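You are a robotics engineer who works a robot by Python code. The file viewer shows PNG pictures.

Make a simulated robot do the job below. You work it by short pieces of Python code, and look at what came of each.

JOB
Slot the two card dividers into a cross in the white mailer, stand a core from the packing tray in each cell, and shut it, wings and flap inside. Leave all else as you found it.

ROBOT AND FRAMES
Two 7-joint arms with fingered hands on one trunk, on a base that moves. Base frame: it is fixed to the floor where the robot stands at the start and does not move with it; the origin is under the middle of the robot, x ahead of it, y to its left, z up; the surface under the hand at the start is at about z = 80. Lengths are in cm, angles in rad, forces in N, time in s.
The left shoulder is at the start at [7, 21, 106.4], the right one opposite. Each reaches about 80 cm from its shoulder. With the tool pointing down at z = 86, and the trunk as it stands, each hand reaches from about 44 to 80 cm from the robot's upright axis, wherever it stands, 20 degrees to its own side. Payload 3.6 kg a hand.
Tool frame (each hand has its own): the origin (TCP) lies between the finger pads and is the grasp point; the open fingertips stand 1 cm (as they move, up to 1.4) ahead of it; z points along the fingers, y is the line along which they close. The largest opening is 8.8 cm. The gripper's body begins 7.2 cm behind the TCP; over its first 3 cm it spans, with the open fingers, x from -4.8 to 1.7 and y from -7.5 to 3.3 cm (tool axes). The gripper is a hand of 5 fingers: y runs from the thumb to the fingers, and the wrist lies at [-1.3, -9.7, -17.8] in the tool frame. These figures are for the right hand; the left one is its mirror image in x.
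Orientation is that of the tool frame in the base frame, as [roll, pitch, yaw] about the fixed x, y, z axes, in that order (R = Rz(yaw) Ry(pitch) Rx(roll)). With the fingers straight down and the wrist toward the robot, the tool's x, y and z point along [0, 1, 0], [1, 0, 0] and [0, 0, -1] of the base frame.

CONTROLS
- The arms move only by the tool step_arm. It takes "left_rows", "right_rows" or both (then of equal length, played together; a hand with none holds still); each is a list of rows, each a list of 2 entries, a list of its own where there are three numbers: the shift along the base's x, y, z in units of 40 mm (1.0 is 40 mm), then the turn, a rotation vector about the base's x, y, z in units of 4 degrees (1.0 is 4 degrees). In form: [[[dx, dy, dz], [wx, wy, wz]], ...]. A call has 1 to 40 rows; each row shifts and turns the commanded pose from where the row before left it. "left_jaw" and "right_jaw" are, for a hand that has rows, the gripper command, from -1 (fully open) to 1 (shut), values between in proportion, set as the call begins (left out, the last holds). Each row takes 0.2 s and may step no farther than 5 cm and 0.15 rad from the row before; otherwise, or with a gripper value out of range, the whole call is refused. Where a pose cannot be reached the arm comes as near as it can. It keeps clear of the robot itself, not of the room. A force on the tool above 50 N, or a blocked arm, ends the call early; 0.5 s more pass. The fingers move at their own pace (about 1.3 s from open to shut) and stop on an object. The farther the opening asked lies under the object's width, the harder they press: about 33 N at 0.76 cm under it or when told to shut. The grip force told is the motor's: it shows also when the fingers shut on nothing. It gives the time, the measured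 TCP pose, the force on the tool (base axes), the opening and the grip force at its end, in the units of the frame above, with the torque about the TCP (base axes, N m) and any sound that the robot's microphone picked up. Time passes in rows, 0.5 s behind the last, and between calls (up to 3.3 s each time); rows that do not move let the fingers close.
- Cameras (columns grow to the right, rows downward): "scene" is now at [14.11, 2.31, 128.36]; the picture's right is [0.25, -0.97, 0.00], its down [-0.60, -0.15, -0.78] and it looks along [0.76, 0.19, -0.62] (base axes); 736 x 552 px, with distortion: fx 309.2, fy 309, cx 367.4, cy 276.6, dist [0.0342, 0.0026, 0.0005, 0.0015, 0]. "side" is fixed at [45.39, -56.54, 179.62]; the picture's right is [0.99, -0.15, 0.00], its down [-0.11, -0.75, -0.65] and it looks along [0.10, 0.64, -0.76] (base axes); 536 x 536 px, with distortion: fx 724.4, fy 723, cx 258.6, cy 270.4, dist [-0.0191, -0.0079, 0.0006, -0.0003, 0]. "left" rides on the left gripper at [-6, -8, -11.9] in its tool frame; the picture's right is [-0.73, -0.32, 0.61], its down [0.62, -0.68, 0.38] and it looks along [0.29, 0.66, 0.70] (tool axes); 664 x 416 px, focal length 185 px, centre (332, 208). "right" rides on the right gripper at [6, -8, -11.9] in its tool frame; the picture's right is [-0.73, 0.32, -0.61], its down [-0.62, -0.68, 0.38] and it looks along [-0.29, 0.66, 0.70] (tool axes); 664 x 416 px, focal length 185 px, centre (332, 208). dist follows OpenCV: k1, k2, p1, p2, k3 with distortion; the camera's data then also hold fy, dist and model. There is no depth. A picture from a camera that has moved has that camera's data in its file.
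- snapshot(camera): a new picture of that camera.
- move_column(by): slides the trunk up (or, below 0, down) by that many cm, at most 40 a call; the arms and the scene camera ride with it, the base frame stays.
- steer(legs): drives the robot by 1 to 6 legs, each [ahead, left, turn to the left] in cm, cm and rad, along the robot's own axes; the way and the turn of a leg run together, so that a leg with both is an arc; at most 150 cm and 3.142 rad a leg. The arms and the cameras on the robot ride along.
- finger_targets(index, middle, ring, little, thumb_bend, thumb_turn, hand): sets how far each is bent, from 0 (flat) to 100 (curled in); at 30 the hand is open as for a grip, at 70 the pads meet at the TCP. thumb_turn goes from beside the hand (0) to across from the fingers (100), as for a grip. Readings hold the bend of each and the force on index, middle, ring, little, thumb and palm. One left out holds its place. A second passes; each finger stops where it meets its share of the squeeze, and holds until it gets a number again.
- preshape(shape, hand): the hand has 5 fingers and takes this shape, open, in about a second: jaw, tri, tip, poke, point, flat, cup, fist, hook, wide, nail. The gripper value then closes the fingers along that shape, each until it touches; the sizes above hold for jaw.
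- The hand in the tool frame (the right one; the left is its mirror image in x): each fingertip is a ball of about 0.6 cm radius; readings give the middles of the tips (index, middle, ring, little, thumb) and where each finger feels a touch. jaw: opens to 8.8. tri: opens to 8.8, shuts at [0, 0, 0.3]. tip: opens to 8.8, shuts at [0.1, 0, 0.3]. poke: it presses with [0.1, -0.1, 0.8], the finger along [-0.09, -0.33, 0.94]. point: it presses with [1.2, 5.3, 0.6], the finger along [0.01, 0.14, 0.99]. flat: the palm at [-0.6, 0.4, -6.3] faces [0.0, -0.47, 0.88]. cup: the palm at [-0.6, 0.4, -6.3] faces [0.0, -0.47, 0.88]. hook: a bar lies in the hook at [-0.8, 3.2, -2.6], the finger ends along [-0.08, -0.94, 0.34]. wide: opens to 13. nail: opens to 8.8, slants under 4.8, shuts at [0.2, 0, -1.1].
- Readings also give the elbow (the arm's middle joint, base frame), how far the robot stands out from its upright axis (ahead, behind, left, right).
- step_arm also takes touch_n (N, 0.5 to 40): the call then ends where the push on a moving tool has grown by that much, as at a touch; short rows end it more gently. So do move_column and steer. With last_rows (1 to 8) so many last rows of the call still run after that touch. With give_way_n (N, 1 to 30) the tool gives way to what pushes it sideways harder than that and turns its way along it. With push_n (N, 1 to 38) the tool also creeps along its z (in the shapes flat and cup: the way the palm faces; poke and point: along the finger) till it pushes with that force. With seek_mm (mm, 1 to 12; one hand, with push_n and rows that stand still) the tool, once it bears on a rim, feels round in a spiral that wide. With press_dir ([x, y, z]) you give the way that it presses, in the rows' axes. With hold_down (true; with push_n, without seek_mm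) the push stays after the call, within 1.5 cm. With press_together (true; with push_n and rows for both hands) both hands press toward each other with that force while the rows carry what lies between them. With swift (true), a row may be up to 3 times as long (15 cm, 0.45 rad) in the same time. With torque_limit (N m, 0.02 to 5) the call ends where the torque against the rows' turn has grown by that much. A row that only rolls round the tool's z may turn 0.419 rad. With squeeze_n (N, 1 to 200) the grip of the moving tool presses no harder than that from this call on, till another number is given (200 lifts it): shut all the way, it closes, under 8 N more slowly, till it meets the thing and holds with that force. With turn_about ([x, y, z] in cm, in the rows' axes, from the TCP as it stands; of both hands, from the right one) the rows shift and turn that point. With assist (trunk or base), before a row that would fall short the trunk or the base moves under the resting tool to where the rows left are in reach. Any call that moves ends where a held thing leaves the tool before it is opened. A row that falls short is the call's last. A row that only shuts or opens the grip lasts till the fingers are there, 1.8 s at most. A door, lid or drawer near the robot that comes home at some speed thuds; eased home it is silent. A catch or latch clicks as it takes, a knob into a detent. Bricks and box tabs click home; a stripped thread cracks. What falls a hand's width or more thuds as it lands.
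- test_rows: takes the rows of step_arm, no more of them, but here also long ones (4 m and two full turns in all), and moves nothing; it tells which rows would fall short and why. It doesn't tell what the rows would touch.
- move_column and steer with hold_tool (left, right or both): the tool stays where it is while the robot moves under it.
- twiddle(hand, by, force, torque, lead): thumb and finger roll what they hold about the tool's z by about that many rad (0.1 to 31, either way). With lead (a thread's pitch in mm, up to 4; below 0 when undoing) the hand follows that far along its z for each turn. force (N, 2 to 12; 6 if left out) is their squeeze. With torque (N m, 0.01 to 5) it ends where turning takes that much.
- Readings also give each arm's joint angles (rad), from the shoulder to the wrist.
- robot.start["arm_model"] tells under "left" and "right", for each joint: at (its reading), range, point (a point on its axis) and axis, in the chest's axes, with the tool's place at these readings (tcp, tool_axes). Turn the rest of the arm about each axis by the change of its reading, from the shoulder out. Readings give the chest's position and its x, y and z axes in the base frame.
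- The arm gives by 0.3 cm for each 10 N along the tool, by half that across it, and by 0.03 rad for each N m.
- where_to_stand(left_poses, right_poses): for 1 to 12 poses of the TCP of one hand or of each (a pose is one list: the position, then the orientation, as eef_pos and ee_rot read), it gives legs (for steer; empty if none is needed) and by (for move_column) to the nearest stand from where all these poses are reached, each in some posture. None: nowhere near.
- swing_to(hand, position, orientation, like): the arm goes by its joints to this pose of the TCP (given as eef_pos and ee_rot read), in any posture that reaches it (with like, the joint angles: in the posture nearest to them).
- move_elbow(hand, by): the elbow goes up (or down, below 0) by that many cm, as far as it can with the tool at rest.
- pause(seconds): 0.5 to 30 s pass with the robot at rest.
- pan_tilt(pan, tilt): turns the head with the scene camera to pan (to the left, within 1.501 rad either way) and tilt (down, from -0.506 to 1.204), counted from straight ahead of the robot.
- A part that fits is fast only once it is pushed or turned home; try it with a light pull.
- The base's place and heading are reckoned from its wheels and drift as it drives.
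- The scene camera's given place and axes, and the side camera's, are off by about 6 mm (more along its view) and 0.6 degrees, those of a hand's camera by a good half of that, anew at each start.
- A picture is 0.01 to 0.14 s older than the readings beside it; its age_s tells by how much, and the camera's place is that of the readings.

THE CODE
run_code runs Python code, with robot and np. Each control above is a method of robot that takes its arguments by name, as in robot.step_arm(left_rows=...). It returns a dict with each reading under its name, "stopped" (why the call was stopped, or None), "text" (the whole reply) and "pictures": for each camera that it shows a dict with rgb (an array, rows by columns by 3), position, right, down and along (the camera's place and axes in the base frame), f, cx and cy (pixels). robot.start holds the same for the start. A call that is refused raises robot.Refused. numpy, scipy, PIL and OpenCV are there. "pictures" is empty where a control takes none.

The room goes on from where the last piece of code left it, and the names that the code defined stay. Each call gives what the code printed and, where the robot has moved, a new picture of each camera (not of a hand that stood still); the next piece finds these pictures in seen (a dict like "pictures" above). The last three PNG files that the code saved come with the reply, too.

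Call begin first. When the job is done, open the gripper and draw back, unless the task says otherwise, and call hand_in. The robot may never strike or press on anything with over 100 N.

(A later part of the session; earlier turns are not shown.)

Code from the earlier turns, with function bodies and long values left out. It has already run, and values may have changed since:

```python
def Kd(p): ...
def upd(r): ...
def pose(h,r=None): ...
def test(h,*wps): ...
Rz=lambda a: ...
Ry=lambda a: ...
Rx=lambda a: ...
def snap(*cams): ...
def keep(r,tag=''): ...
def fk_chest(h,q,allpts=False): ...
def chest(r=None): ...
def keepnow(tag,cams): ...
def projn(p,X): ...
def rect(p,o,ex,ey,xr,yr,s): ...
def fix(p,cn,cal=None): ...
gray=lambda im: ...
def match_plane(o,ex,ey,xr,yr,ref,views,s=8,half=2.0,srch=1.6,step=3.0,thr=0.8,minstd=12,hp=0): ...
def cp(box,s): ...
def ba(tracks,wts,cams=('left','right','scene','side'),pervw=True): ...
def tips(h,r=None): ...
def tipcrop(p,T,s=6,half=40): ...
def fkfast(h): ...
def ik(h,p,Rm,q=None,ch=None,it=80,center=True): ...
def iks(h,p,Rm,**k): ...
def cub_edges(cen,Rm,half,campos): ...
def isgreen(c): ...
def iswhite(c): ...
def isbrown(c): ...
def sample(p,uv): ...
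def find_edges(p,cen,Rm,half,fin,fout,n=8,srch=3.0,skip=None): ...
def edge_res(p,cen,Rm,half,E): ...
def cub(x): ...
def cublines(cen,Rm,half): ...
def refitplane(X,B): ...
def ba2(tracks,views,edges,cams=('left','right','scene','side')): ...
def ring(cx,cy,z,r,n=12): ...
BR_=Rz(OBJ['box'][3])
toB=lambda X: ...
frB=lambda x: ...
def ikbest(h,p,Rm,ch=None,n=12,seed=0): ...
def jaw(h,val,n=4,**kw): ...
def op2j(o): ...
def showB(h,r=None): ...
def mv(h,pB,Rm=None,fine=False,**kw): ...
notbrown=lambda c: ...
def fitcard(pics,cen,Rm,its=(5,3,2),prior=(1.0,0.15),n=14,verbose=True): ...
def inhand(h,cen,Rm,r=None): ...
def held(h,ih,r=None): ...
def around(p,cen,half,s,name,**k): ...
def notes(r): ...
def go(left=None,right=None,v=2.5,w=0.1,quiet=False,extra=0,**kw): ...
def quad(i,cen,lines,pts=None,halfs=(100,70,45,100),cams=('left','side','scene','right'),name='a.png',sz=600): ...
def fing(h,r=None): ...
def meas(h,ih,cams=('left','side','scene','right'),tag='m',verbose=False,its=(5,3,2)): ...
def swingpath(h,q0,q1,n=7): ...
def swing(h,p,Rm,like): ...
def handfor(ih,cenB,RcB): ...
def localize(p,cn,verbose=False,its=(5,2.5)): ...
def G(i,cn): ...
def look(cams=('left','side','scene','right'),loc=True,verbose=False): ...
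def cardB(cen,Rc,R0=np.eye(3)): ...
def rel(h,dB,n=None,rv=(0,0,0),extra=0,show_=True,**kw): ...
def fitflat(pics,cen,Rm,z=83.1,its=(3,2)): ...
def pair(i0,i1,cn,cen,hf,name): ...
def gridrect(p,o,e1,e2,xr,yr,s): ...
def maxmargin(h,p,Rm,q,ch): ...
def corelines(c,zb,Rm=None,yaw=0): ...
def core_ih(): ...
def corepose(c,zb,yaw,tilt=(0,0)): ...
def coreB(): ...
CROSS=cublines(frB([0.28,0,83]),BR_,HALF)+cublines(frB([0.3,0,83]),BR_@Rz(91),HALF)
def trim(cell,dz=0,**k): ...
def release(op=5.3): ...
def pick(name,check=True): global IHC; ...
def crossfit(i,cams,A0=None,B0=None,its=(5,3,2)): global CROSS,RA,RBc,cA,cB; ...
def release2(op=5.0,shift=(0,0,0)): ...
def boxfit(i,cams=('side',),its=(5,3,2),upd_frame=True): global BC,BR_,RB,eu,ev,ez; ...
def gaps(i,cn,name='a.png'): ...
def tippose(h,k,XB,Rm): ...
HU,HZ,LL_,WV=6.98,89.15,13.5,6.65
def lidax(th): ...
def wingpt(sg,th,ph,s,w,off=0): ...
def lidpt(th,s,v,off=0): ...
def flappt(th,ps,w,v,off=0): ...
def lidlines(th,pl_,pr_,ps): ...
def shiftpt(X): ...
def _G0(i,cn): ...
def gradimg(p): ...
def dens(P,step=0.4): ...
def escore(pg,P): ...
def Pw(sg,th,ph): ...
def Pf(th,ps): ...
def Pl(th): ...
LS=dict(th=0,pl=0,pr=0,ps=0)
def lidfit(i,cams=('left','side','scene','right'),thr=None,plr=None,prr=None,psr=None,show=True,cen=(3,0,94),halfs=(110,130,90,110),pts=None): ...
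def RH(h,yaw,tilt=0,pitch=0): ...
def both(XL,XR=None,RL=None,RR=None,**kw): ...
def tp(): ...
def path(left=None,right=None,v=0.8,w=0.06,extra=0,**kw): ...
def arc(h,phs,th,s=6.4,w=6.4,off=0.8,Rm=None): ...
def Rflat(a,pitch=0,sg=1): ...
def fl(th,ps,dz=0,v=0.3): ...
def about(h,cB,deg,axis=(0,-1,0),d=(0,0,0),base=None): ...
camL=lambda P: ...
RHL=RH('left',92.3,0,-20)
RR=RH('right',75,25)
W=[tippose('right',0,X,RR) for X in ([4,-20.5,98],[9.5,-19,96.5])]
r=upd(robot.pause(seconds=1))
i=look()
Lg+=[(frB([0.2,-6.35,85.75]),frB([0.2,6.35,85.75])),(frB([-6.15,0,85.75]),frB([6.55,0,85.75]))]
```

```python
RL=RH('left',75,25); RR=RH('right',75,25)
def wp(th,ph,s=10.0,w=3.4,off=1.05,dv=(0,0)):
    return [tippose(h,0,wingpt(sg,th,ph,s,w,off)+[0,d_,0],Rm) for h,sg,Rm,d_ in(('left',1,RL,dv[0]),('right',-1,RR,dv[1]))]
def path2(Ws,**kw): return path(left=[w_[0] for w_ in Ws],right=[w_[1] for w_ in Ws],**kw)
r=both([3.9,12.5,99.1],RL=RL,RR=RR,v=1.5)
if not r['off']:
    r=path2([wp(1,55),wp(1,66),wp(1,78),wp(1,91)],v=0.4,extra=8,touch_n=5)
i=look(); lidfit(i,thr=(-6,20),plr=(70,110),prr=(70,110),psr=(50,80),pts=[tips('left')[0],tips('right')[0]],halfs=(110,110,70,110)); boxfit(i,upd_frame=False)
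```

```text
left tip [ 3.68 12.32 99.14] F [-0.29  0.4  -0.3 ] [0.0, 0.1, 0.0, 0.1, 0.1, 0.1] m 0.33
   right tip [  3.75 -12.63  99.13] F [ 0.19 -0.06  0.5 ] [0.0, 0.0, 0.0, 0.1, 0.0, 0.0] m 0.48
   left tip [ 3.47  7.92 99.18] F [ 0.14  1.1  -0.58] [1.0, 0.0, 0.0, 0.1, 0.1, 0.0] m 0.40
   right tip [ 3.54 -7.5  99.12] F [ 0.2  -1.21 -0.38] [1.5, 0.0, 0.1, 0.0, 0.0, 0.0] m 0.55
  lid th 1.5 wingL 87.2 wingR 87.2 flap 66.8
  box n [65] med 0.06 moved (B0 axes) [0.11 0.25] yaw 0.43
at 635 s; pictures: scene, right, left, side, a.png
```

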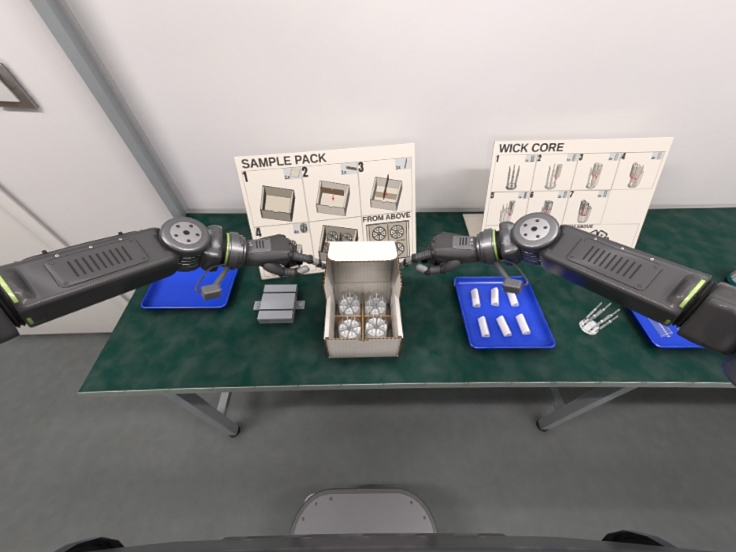

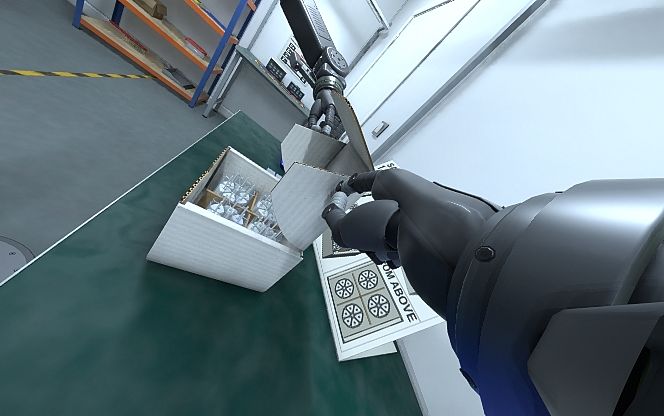

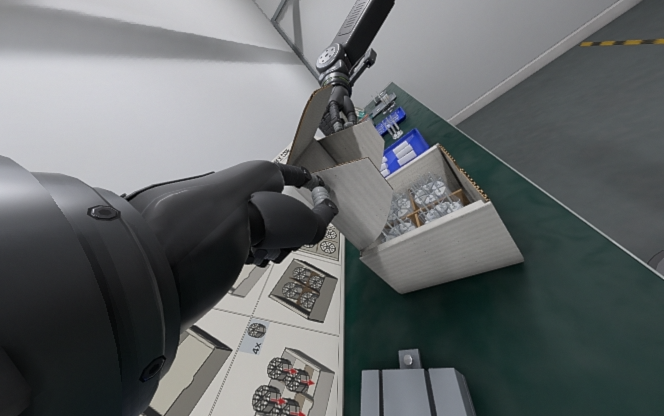

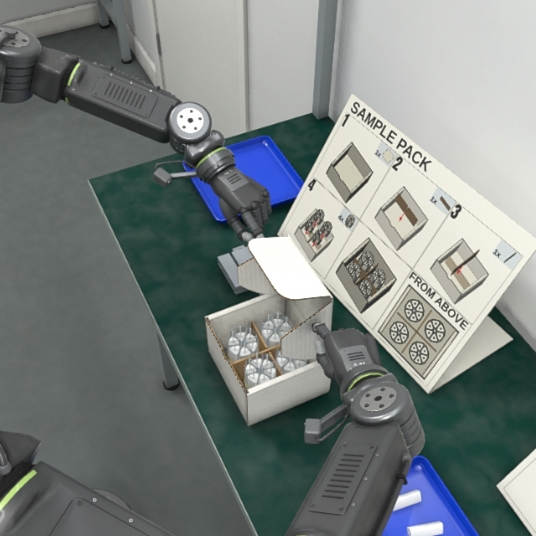

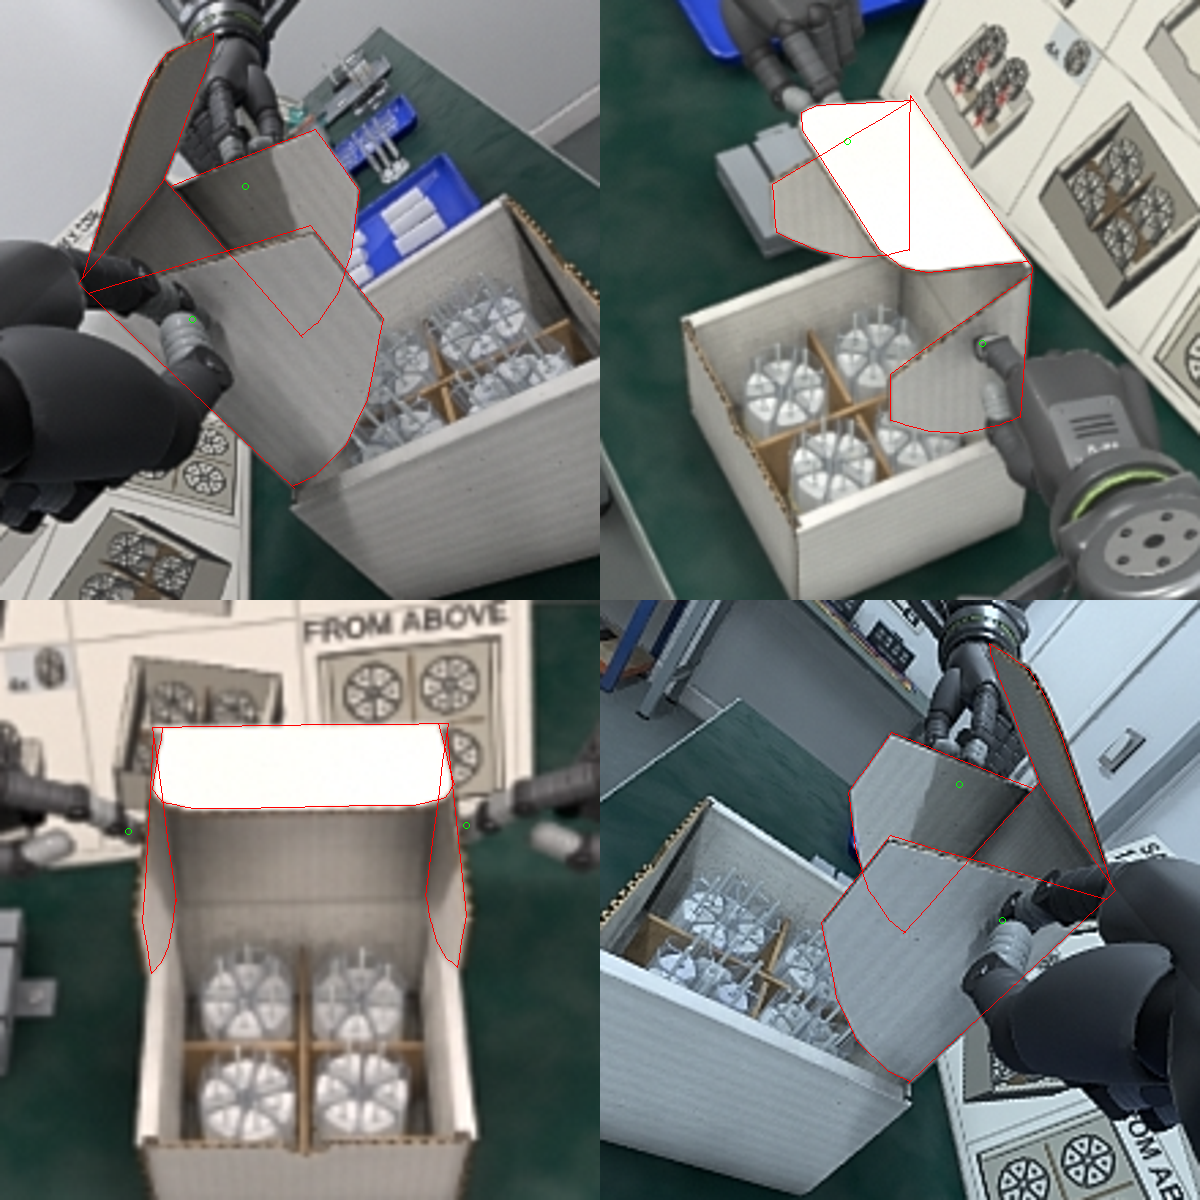

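```python
def lidsweep(degs,dv=0.0,dr=0.0):
    Ws=[]
    for k,a in enumerate(degs):
        w_=[]
        for h,sg in(('left',1),('right',-1)):
            X=toB(tips(h)[0]); rel_=X-[HU,X[1],HZ]; f=(k+1)/len(degs)
            rel2=Ry(-a)@rel_*(1-dr*f/np.linalg.norm(rel_))
            p,Rm=pose(h); w_.append((p+BR_@(rel2-rel_+[0,-sg*dv*f,0]),Rm))
        Ws.append(w_)
    return Ws
r=path2(lidsweep([0],dv=0.42),v=0.15,extra=5)
i=look(); lidfit(i,thr=(-6,20),plr=(80,110),prr=(80,110),psr=(50,80),show=False)
if min(LS['pl'],LS['pr'])>89.5:
    r=path2(lidsweep([5,10,15,21],dr=0.3),v=0.35,extra=8,touch_n=4)
i=look(); lidfit(i,thr=(-6,35),plr=(80,110),prr=(80,110),psr=(50,80),pts=[tips('left')[0],tips('right')[0]],cen=(1,0,93),halfs=(110,110,70,110)); boxfit(i,upd_frame=False)
```

```text
left tip [ 3.5   7.46 99.26] F [-0.22  1.78  0.  ] [1.3, 0.1, 0.1, 0.1, 0.0, 0.0] m 0.41
   right tip [ 3.23 -7.18 98.98] F [ 0.23 -1.27  0.19] [1.1, 0.0, 0.0, 0.0, 0.0, 0.0] m 0.56
  lid th 2.0 wingL 92.8 wingR 93.0 flap 66.5
   left tip [ 0.29  7.59 96.83] F [0.02 0.85 0.43] [0.6, 0.0, 0.0, 0.0, 0.1, 0.1] m 0.43
   right tip [ 0.28 -7.16 96.78] F [ 0.11 -0.76 -0.14] [0.7, 0.0, 0.0, 0.0, 0.0, 0.1] m 0.58
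  lid th 6.5 wingL 91.7 wingR 92.2 flap 66.3
  box n [54] med 0.05 moved (B0 axes) [0.11 0.23] yaw 0.42
at 641 s; pictures: scene, right, left, side, a.png
```

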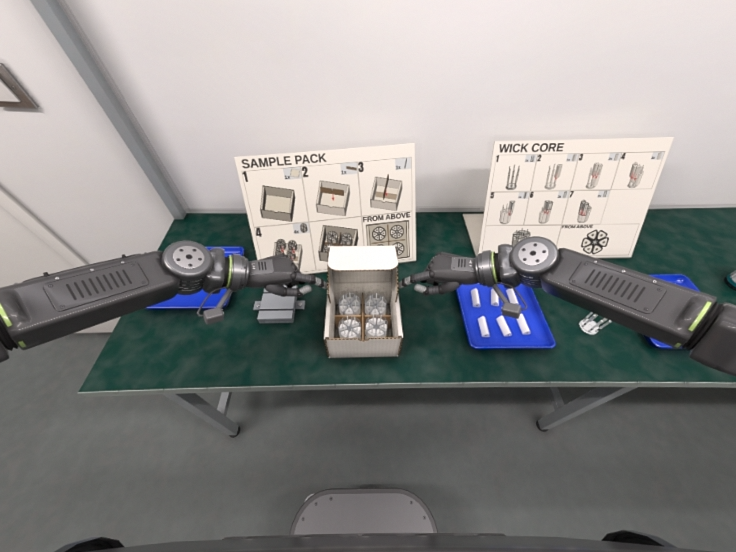

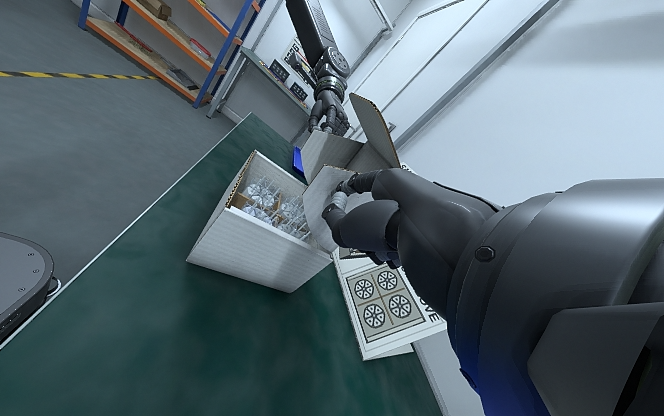

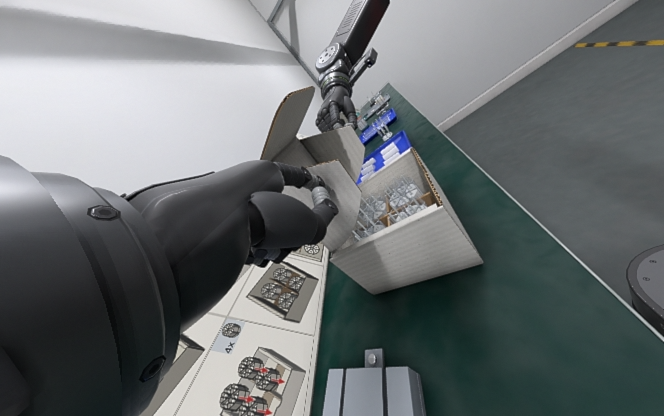

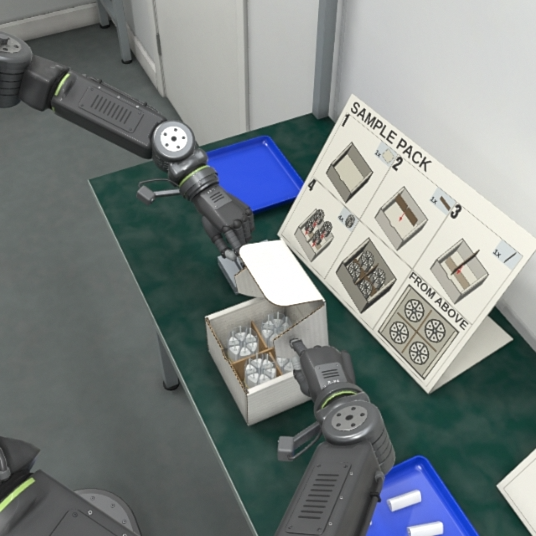

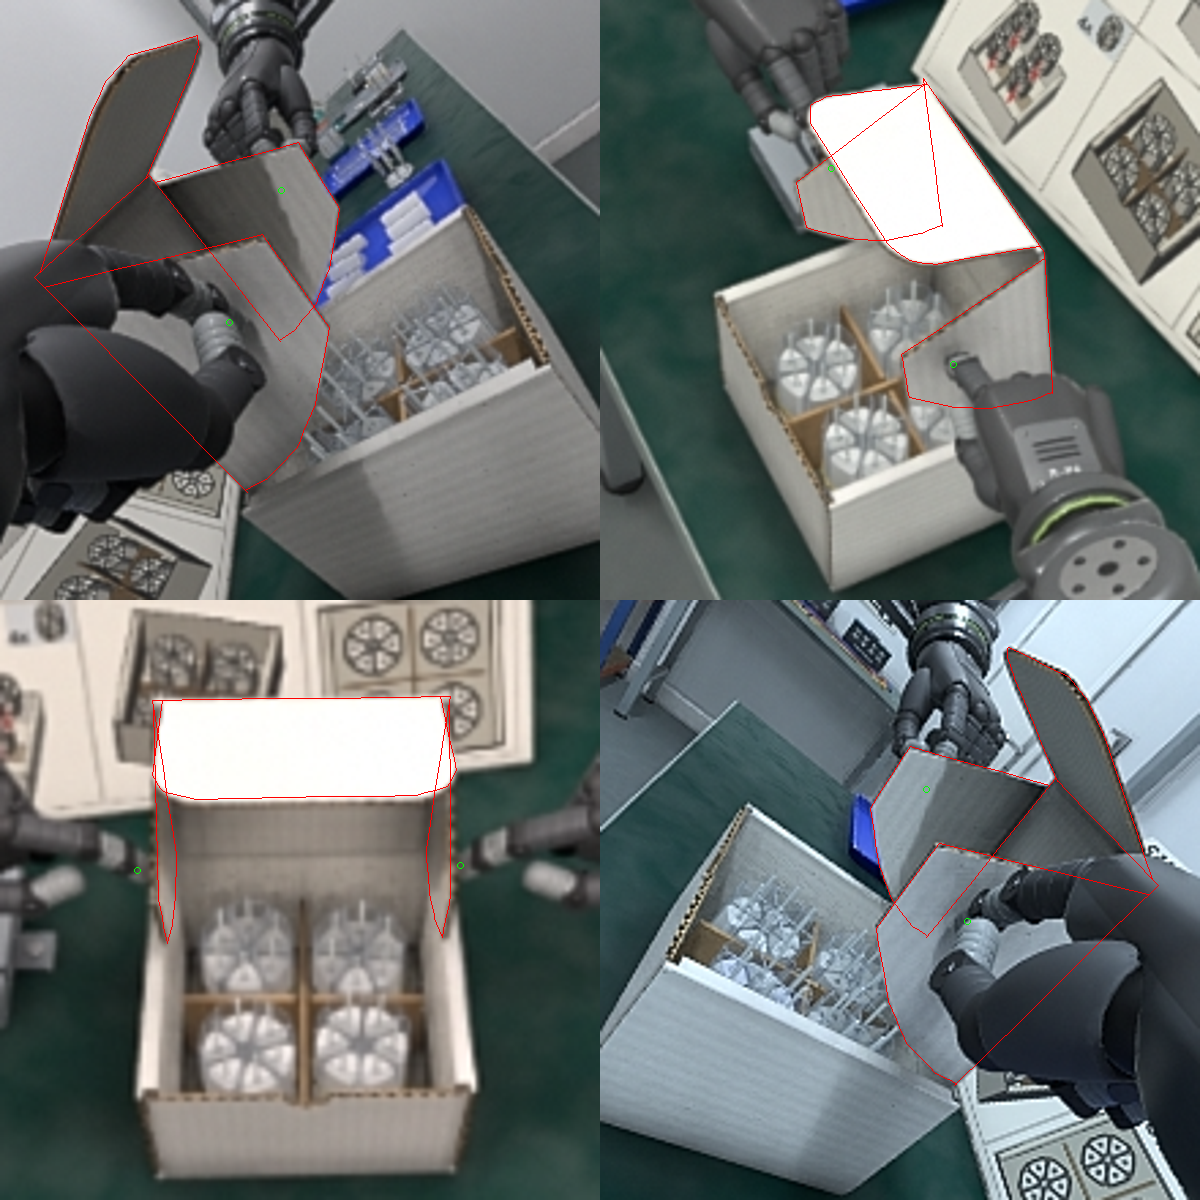

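```python
r=both([0.5,11.5,96.8],v=0.6,extra=1)
r=go(left=(frB([1,18,103]),RH('left',50,5)),v=1.5); notes(r)
r=upd(robot.preshape(shape='jaw',hand='left'))
r=jaw('left',op2j(5.0),n=6); T=np.array(r['left_fingertips']); print(T)
RC=RH('left',46,0,-12); print((T-T[0])@(BR_.T@RC).T)
i=look(loc=False); boxfit(i); RC=RH('left',46,0,-12); RR=RH('right',75,25)
def lc(th,si,gap=0.75,vth=7.4):
    X=lidpt(th,si,0,gap); dT_=(T[4]-T[0])@(BR_.T@RC).T; X[1]=vth-dT_[1]
    Xt=X+dT_; d,n=lidax(th); rr=Xt-[HU,0,HZ]
    return (frB(X)-RC@T[0],RC),X,Xt,(rr@d,rr@n)
for th,si in((0,11.3),(10,10.7),(20,10.0),(35,8.9),(50,8.2)):
    P,X,Xt,sw=lc(th,si); s=ik('left',*P); print(th,X,Xt,np.array(sw),'top edge s %.1f'%(13-0.36*sw[1]),'m %.2f'%s['m'])
i=look(); lidfit(i,thr=(-6,20),plr=(55,80),prr=(55,80),psr=(50,80),show=False)
```

```text
left tip [ 0.4  11.46 96.81] F [ 1.07 -0.96 -1.1 ] [0.0, 0.0, 0.0, 0.0, 0.0, 0.0] m 0.35
   right tip [  0.53 -11.5   96.83] F [ 0.65 -0.62 -0.6 ] [0.0, 0.0, 0.0, 0.0, 0.0, 0.0] m 0.49
left B: [  1.05  17.72 103.16] rot vs RB [ -1.77  -4.63 -49.98] F [0.66 0.11 0.  ] open 8.08 grip 0.1 [0.0, 0.0, 0.1, 0.0, 0.0, 0.0] stopped: None
[[-0.43  3.14  0.3 ]
 [ 0.82  3.03  0.2 ]
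 [ 2.25  3.14 -0.01]
 [ 3.47  3.33 -0.99]
 [-0.02 -3.06  0.28]]
[[ 0.    0.    0.  ]
 [ 0.78  0.95  0.27]
 [ 1.82  1.86  0.7 ]
 [ 2.61  2.57  1.87]
 [-3.93  4.74 -0.81]]
  box n [61] med 0.07 moved (B0 axes) [0.1  0.23] yaw 0.36
0 [  7.73   2.66 100.45] [ 3.8   7.4  99.64] [10.49  3.18] top edge s 11.9 m 0.64
10 [ 5.86  2.66 99.82] [ 1.93  7.4  99.  ] [10.58  3.26] top edge s 11.8 m 0.57
20 [ 4.26  2.66 98.8 ] [ 0.34  7.4  97.99] [10.58  3.22] top edge s 11.8 m 0.52
35 [ 2.49  2.66 96.87] [-1.44  7.4  96.06] [10.49  2.94] top edge s 11.9 m 0.48
50 [ 1.18  2.66 95.  ] [-2.75  7.4  94.18] [10.69  2.4 ] top edge s 12.1 m 0.46
  lid th 1.5 wingL 68.2 wingR 69.2 flap 66.8
at 649 s; pictures: scene, right, left, side
```

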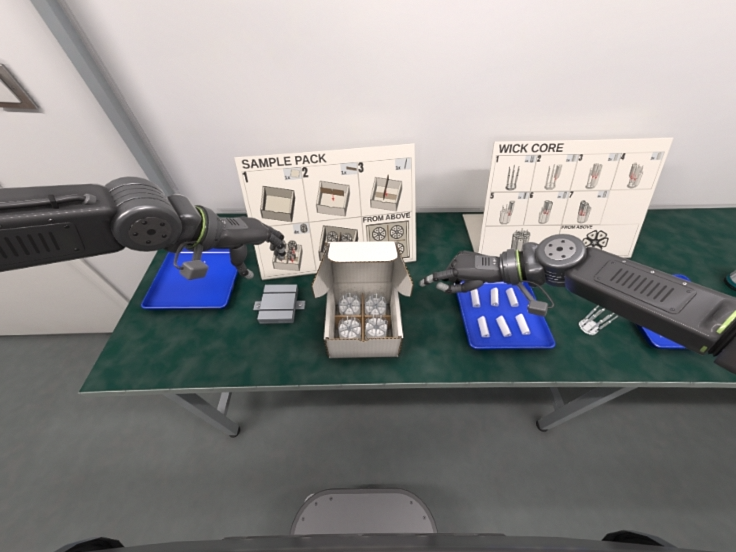

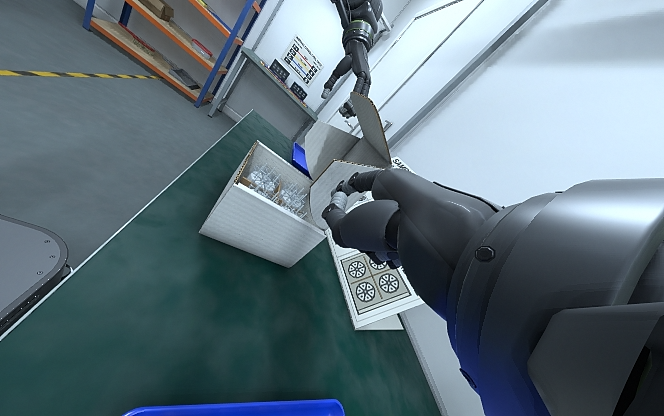

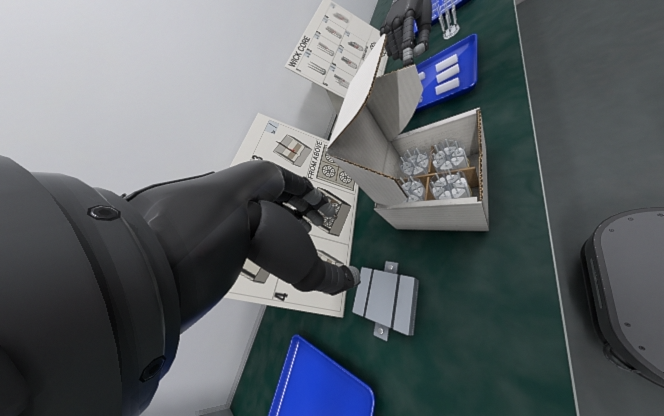

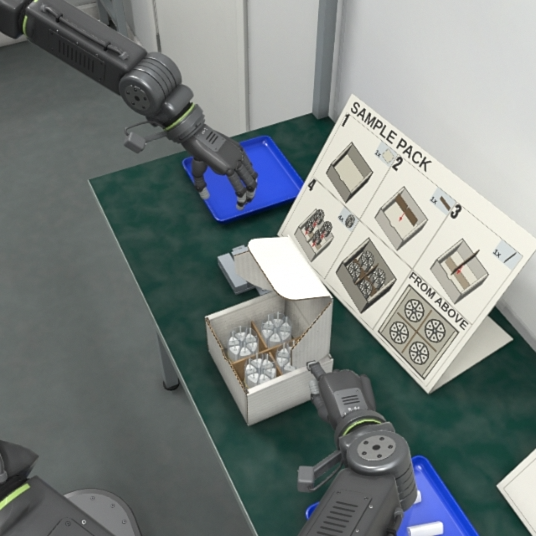

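```python
P0=lc(1.5,11.3)[0]; sh=lambda P,d:(P[0]+BR_@np.array(d,float),P[1])
def rw(th,ph=90,s=10.0,w=3.4,off=0.72): return tippose('right',0,wingpt(-1,th,ph,s,w,off),RR)
r=path(left=[sh(P0,[1.5,8,0.5])],right=[sh(rw(1.5),[0,-4,0])],v=1.5,w=0.08)
if not r['off']: r=path(left=[sh(P0,[1.4,3,0]),sh(P0,[0.6,1.8,0])],right=[sh(rw(1.5),[0,-2.5,0]),sh(rw(1.5),[0,-1.8,0])],v=0.6,extra=5,touch_n=2.5)
print(toB(tips('left')))
i=look(); lidfit(i,thr=(-6,20),plr=(55,100),prr=(55,100),psr=(50,90),pts=list(tips('left')[[0,4]])+[tips('right')[0]],cen=(3,0,97),halfs=(130,110,70,110))
```

```text
left tip [  8.9   10.96 101.1 ] F [-0.65 -0.43  0.  ] [0.0, 0.1, 0.0, 0.1, 0.1, 0.0] m 0.51
   right tip [  3.45 -11.37  99.3 ] F [-0.35 -0.1   0.6 ] [0.1, 0.0, 0.1, 0.1, 0.1, 0.1] m 0.50
   left tip [  8.08   4.21 100.22] F [-0.    0.03 -0.2 ] [0.0, 0.0, 0.0, 0.1, 0.1, 0.1] m 0.60
   right tip [ 3.2  -9.3  98.98] F [-0.02  0.06  0.1 ] [0.0, 0.0, 0.0, 0.0, 0.0, 0.0] m 0.52
[[  8.08   4.21 100.22]
 [  8.86   5.16 100.5 ]
 [  9.89   6.08 100.94]
 [ 10.67   6.79 102.12]
 [  4.14   8.95  99.41]]
  lid th 1.5 wingL 71.0 wingR 72.2 flap 67.2
at 654 s; pictures: scene, right, left, side, a.png
```

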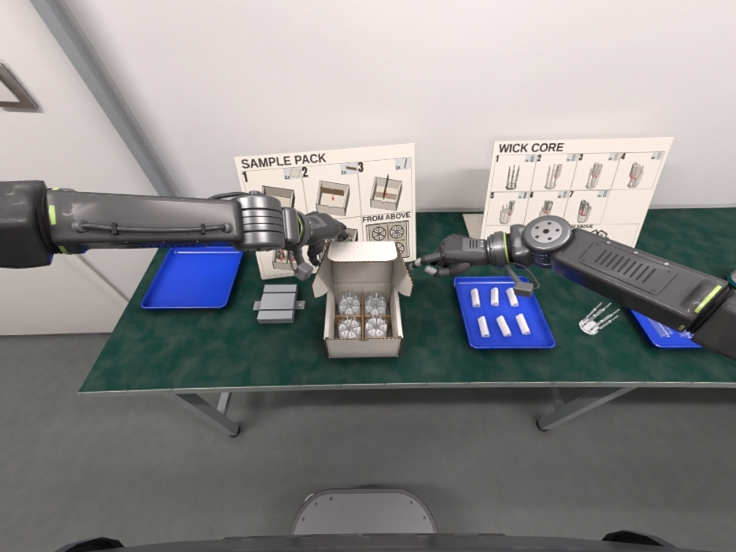

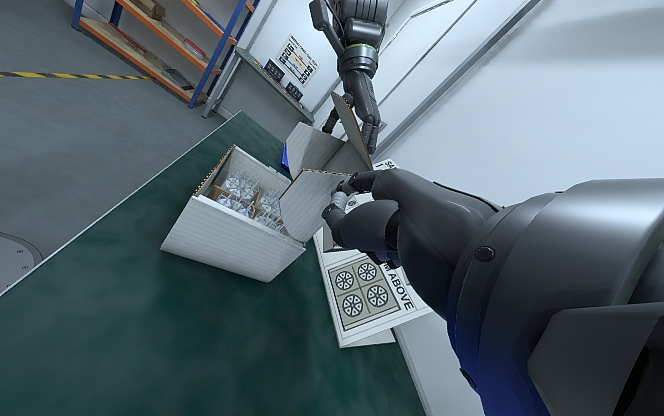

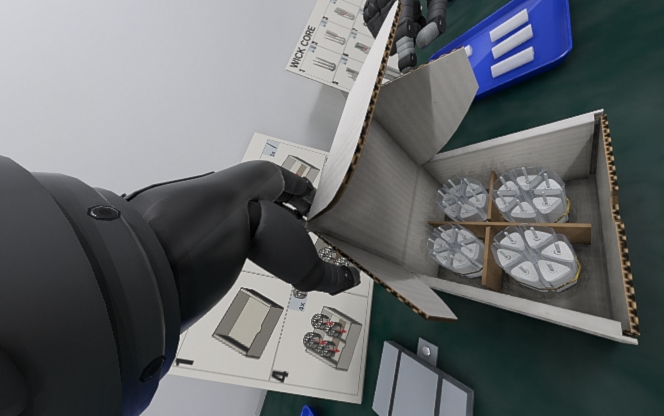

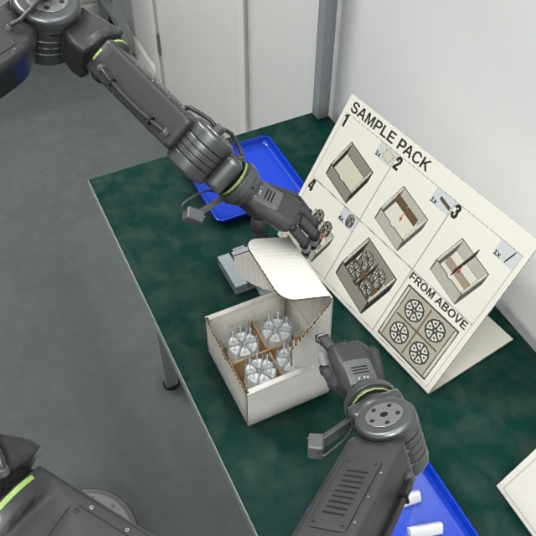

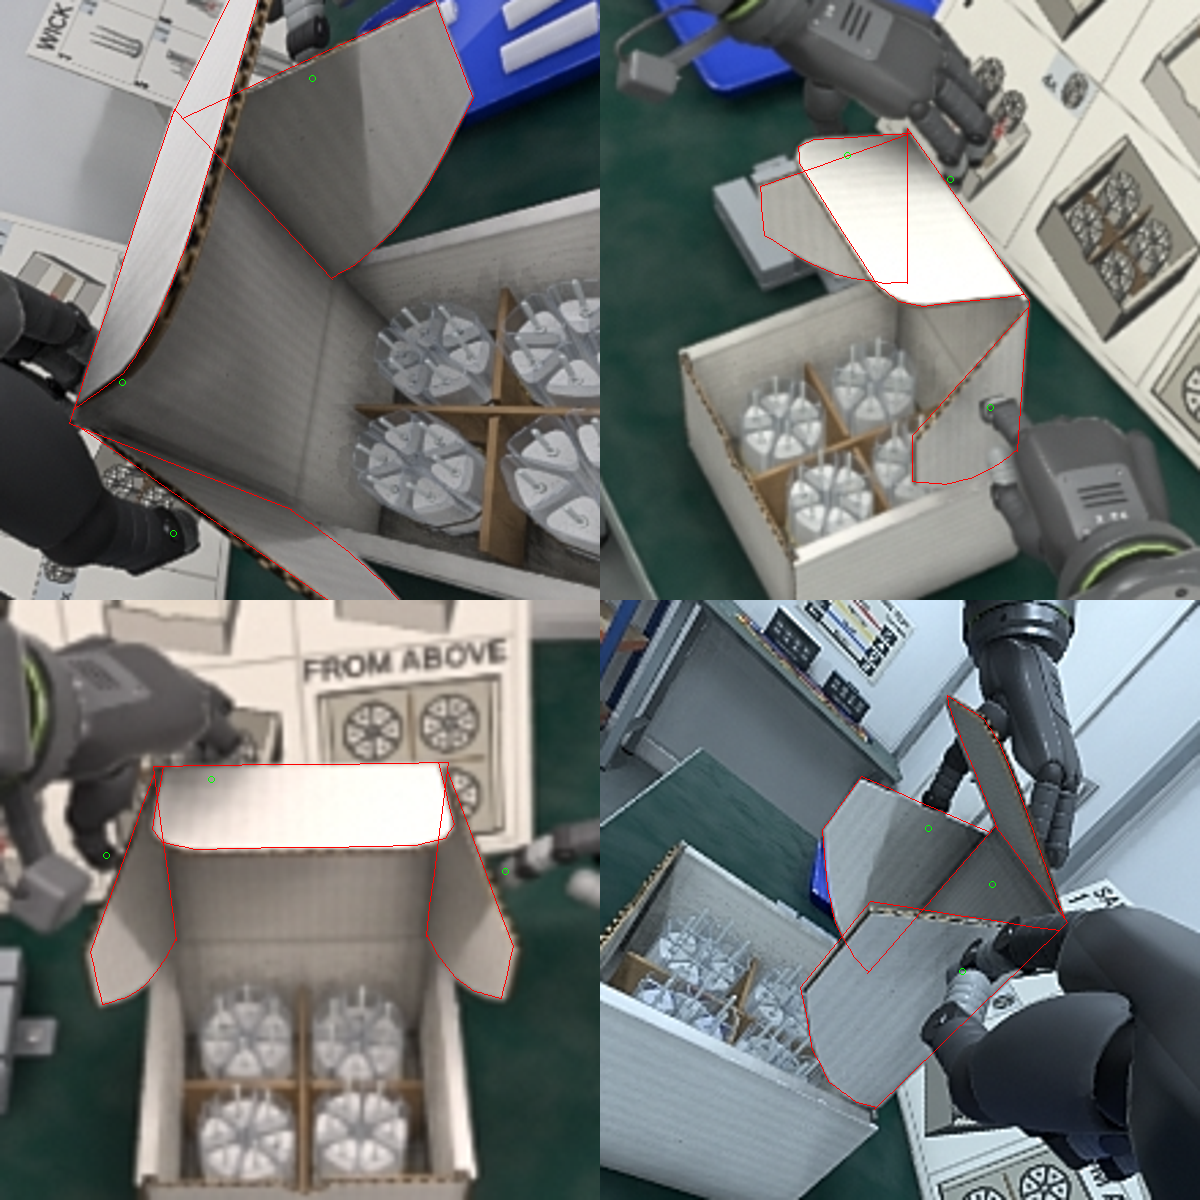

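```python
r=path(left=[sh(P0,[0.1,0.7,0]),P0],right=[sh(rw(1.5,92),[0,-0.7,0]),rw(1.5,92)],v=0.3,extra=8,touch_n=4)
print(toB(tips('left')))
i=look(); lidfit(i,thr=(-6,20),plr=(75,110),prr=(75,110),psr=(50,90),pts=list(tips('left')[[0,4]])+[tips('right')[0]],cen=(2,0,95),halfs=(150,110,70,110)); boxfit(i,upd_frame=False)
```

```text
left tip [  7.19   2.74 100.64] F [ 0.45  1.77 -0.25] [0.5, 0.0, 0.0, 0.0, 1.2, 0.0] m 0.61
   right tip [ 3.18 -7.01 99.01] F [ 0.14 -1.39 -0.2 ] [1.1, 0.0, 0.1, 0.0, 0.0, 0.0] m 0.57
[[  7.19   2.74 100.64]
 [  8.05   3.62 100.83]
 [  9.02   4.73 101.29]
 [  9.82   5.33 102.4 ]
 [  3.34   7.4   99.74]]
  lid th 2.9 wingL 87.8 wingR 90.8 flap 65.3
  box n [64] med 0.07 moved (B0 axes) [0.08 0.25] yaw 0.65
at 658 s; pictures: scene, right, left, side, a.png
```

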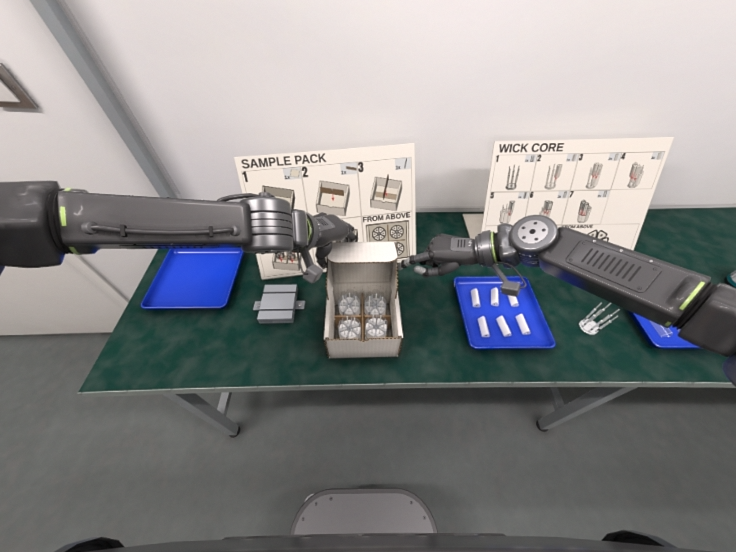

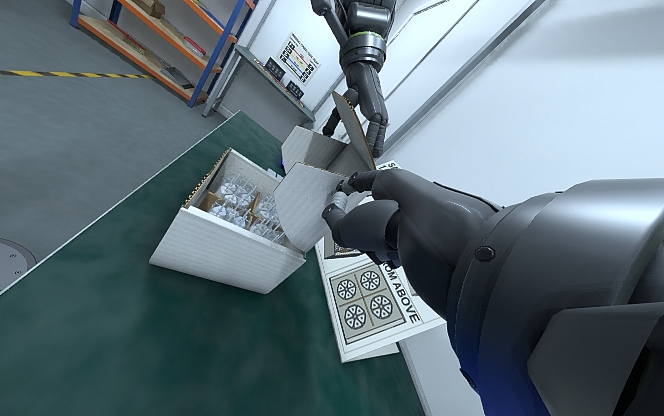

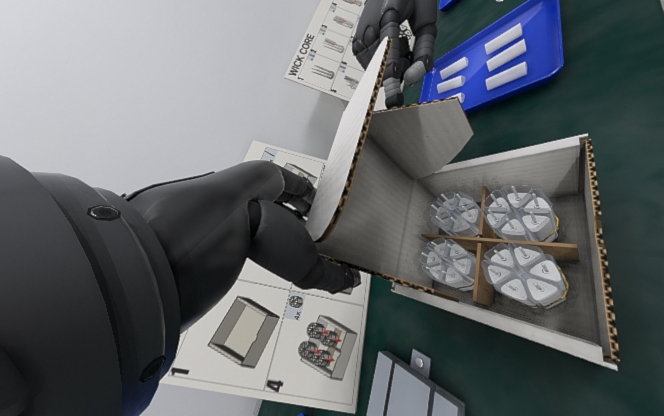

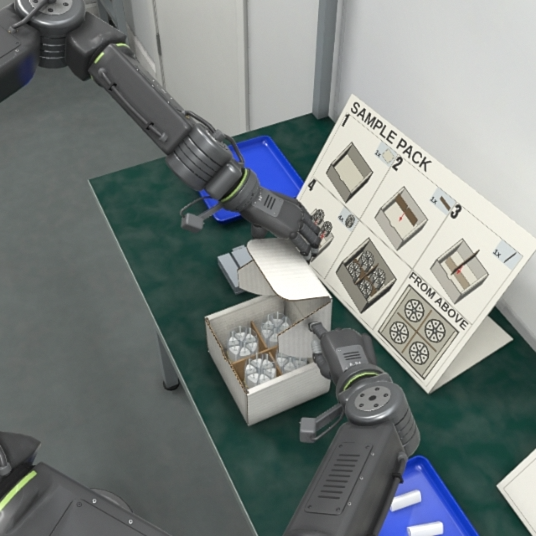

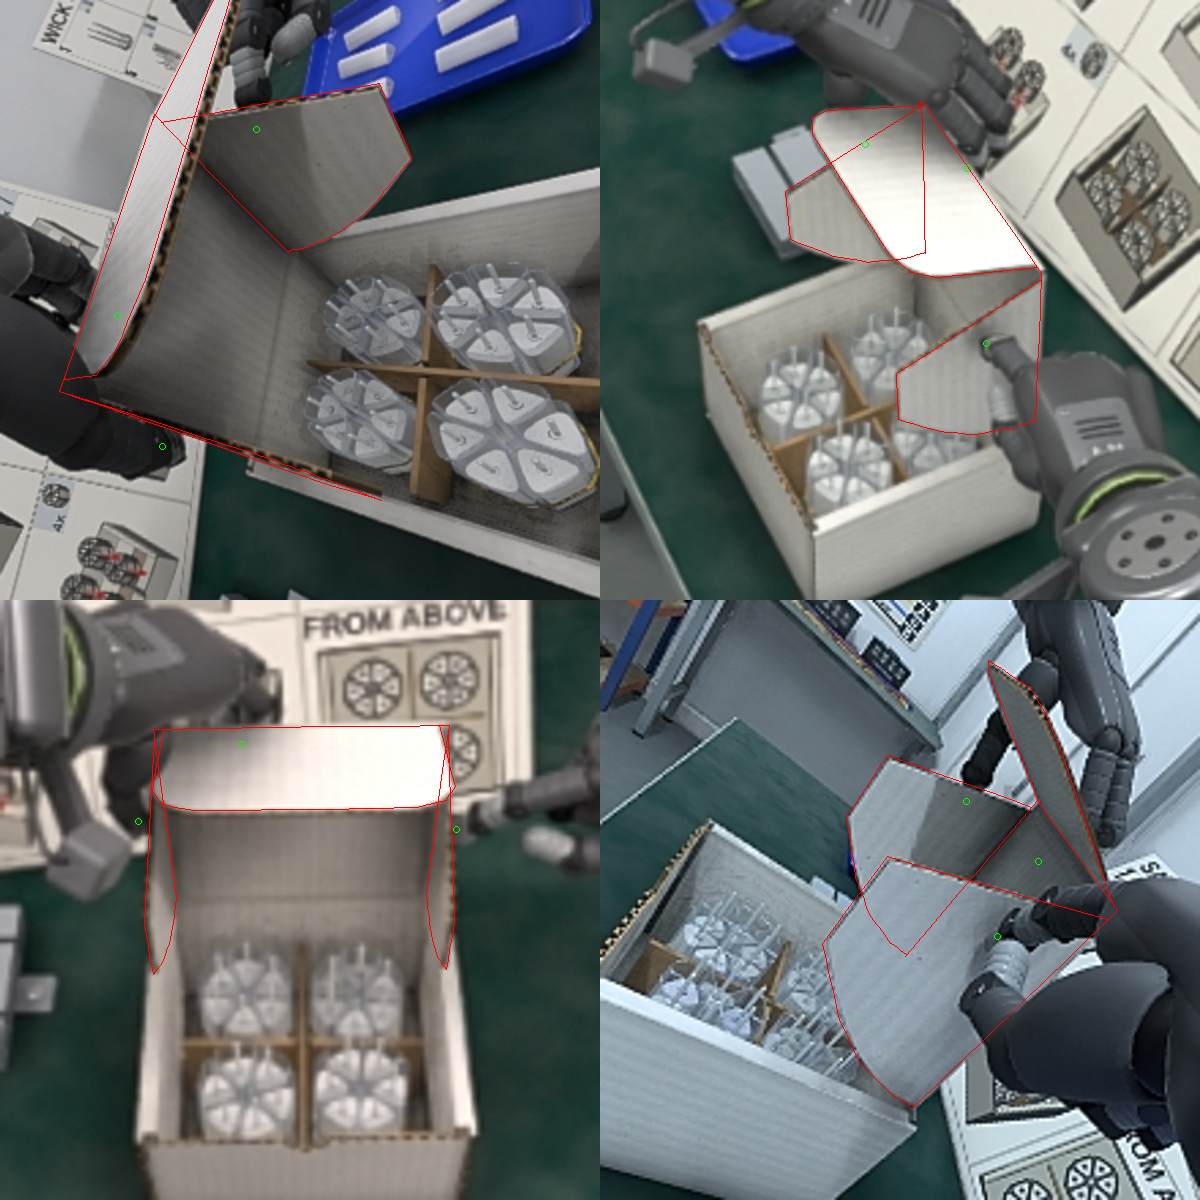

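```python
si_=lambda th:np.interp(th,[0,10,20,35,50,60],[11.3,10.7,10.0,8.9,8.2,7.9])
LC=lambda th,vth=7.15:lc(th,si_(th),vth=vth)[0]
r=path(left=[LC(2.9)],right=[rw(2.9,95)],v=0.15,extra=4)
ths=[7,12,17,22]
r=path(left=[LC(t) for t in ths],right=[rw(t,95) for t in ths],v=0.3,extra=8,touch_n=4)
print(toB(tips('left'))[[0,4]])
i=look(); lidfit(i,thr=(5,35),plr=(80,110),prr=(80,110),psr=(50,90),pts=list(tips('left')[[0,4]])+[tips('right')[0]],cen=(1,0,93),halfs=(150,110,70,110)); boxfit(i,upd_frame=False)
```

```text
left tip [  6.75   3.06 100.26] F [0.48 2.02 1.56] [0.6, 0.1, 0.0, 0.1, 1.7, 0.1] m 0.62
   right tip [ 2.88 -7.19 98.84] F [-0.33 -1.07 -0.14] [1.0, 0.1, 0.0, 0.0, 0.0, 0.0] m 0.57
   left tip [ 3.57  2.79 98.29] F [0.23 2.09 1.93] [1.0, 0.0, 0.0, 0.0, 2.1, 0.0] m 0.50
   right tip [ 0.22 -7.26 97.21] F [ 0.36 -1.2  -0.24] [1.2, 0.0, 0.0, 0.0, 0.0, 0.0] m 0.59
[[ 3.57  2.79 98.29]
 [ 0.44  7.22 97.73]]
  lid th 23.4 wingL 98.8 wingR 88.7 flap 66.7
  box n [49] med 0.04 moved (B0 axes) [0.08 0.25] yaw 0.69
at 665 s; pictures: scene, right, left, side, a.png
```

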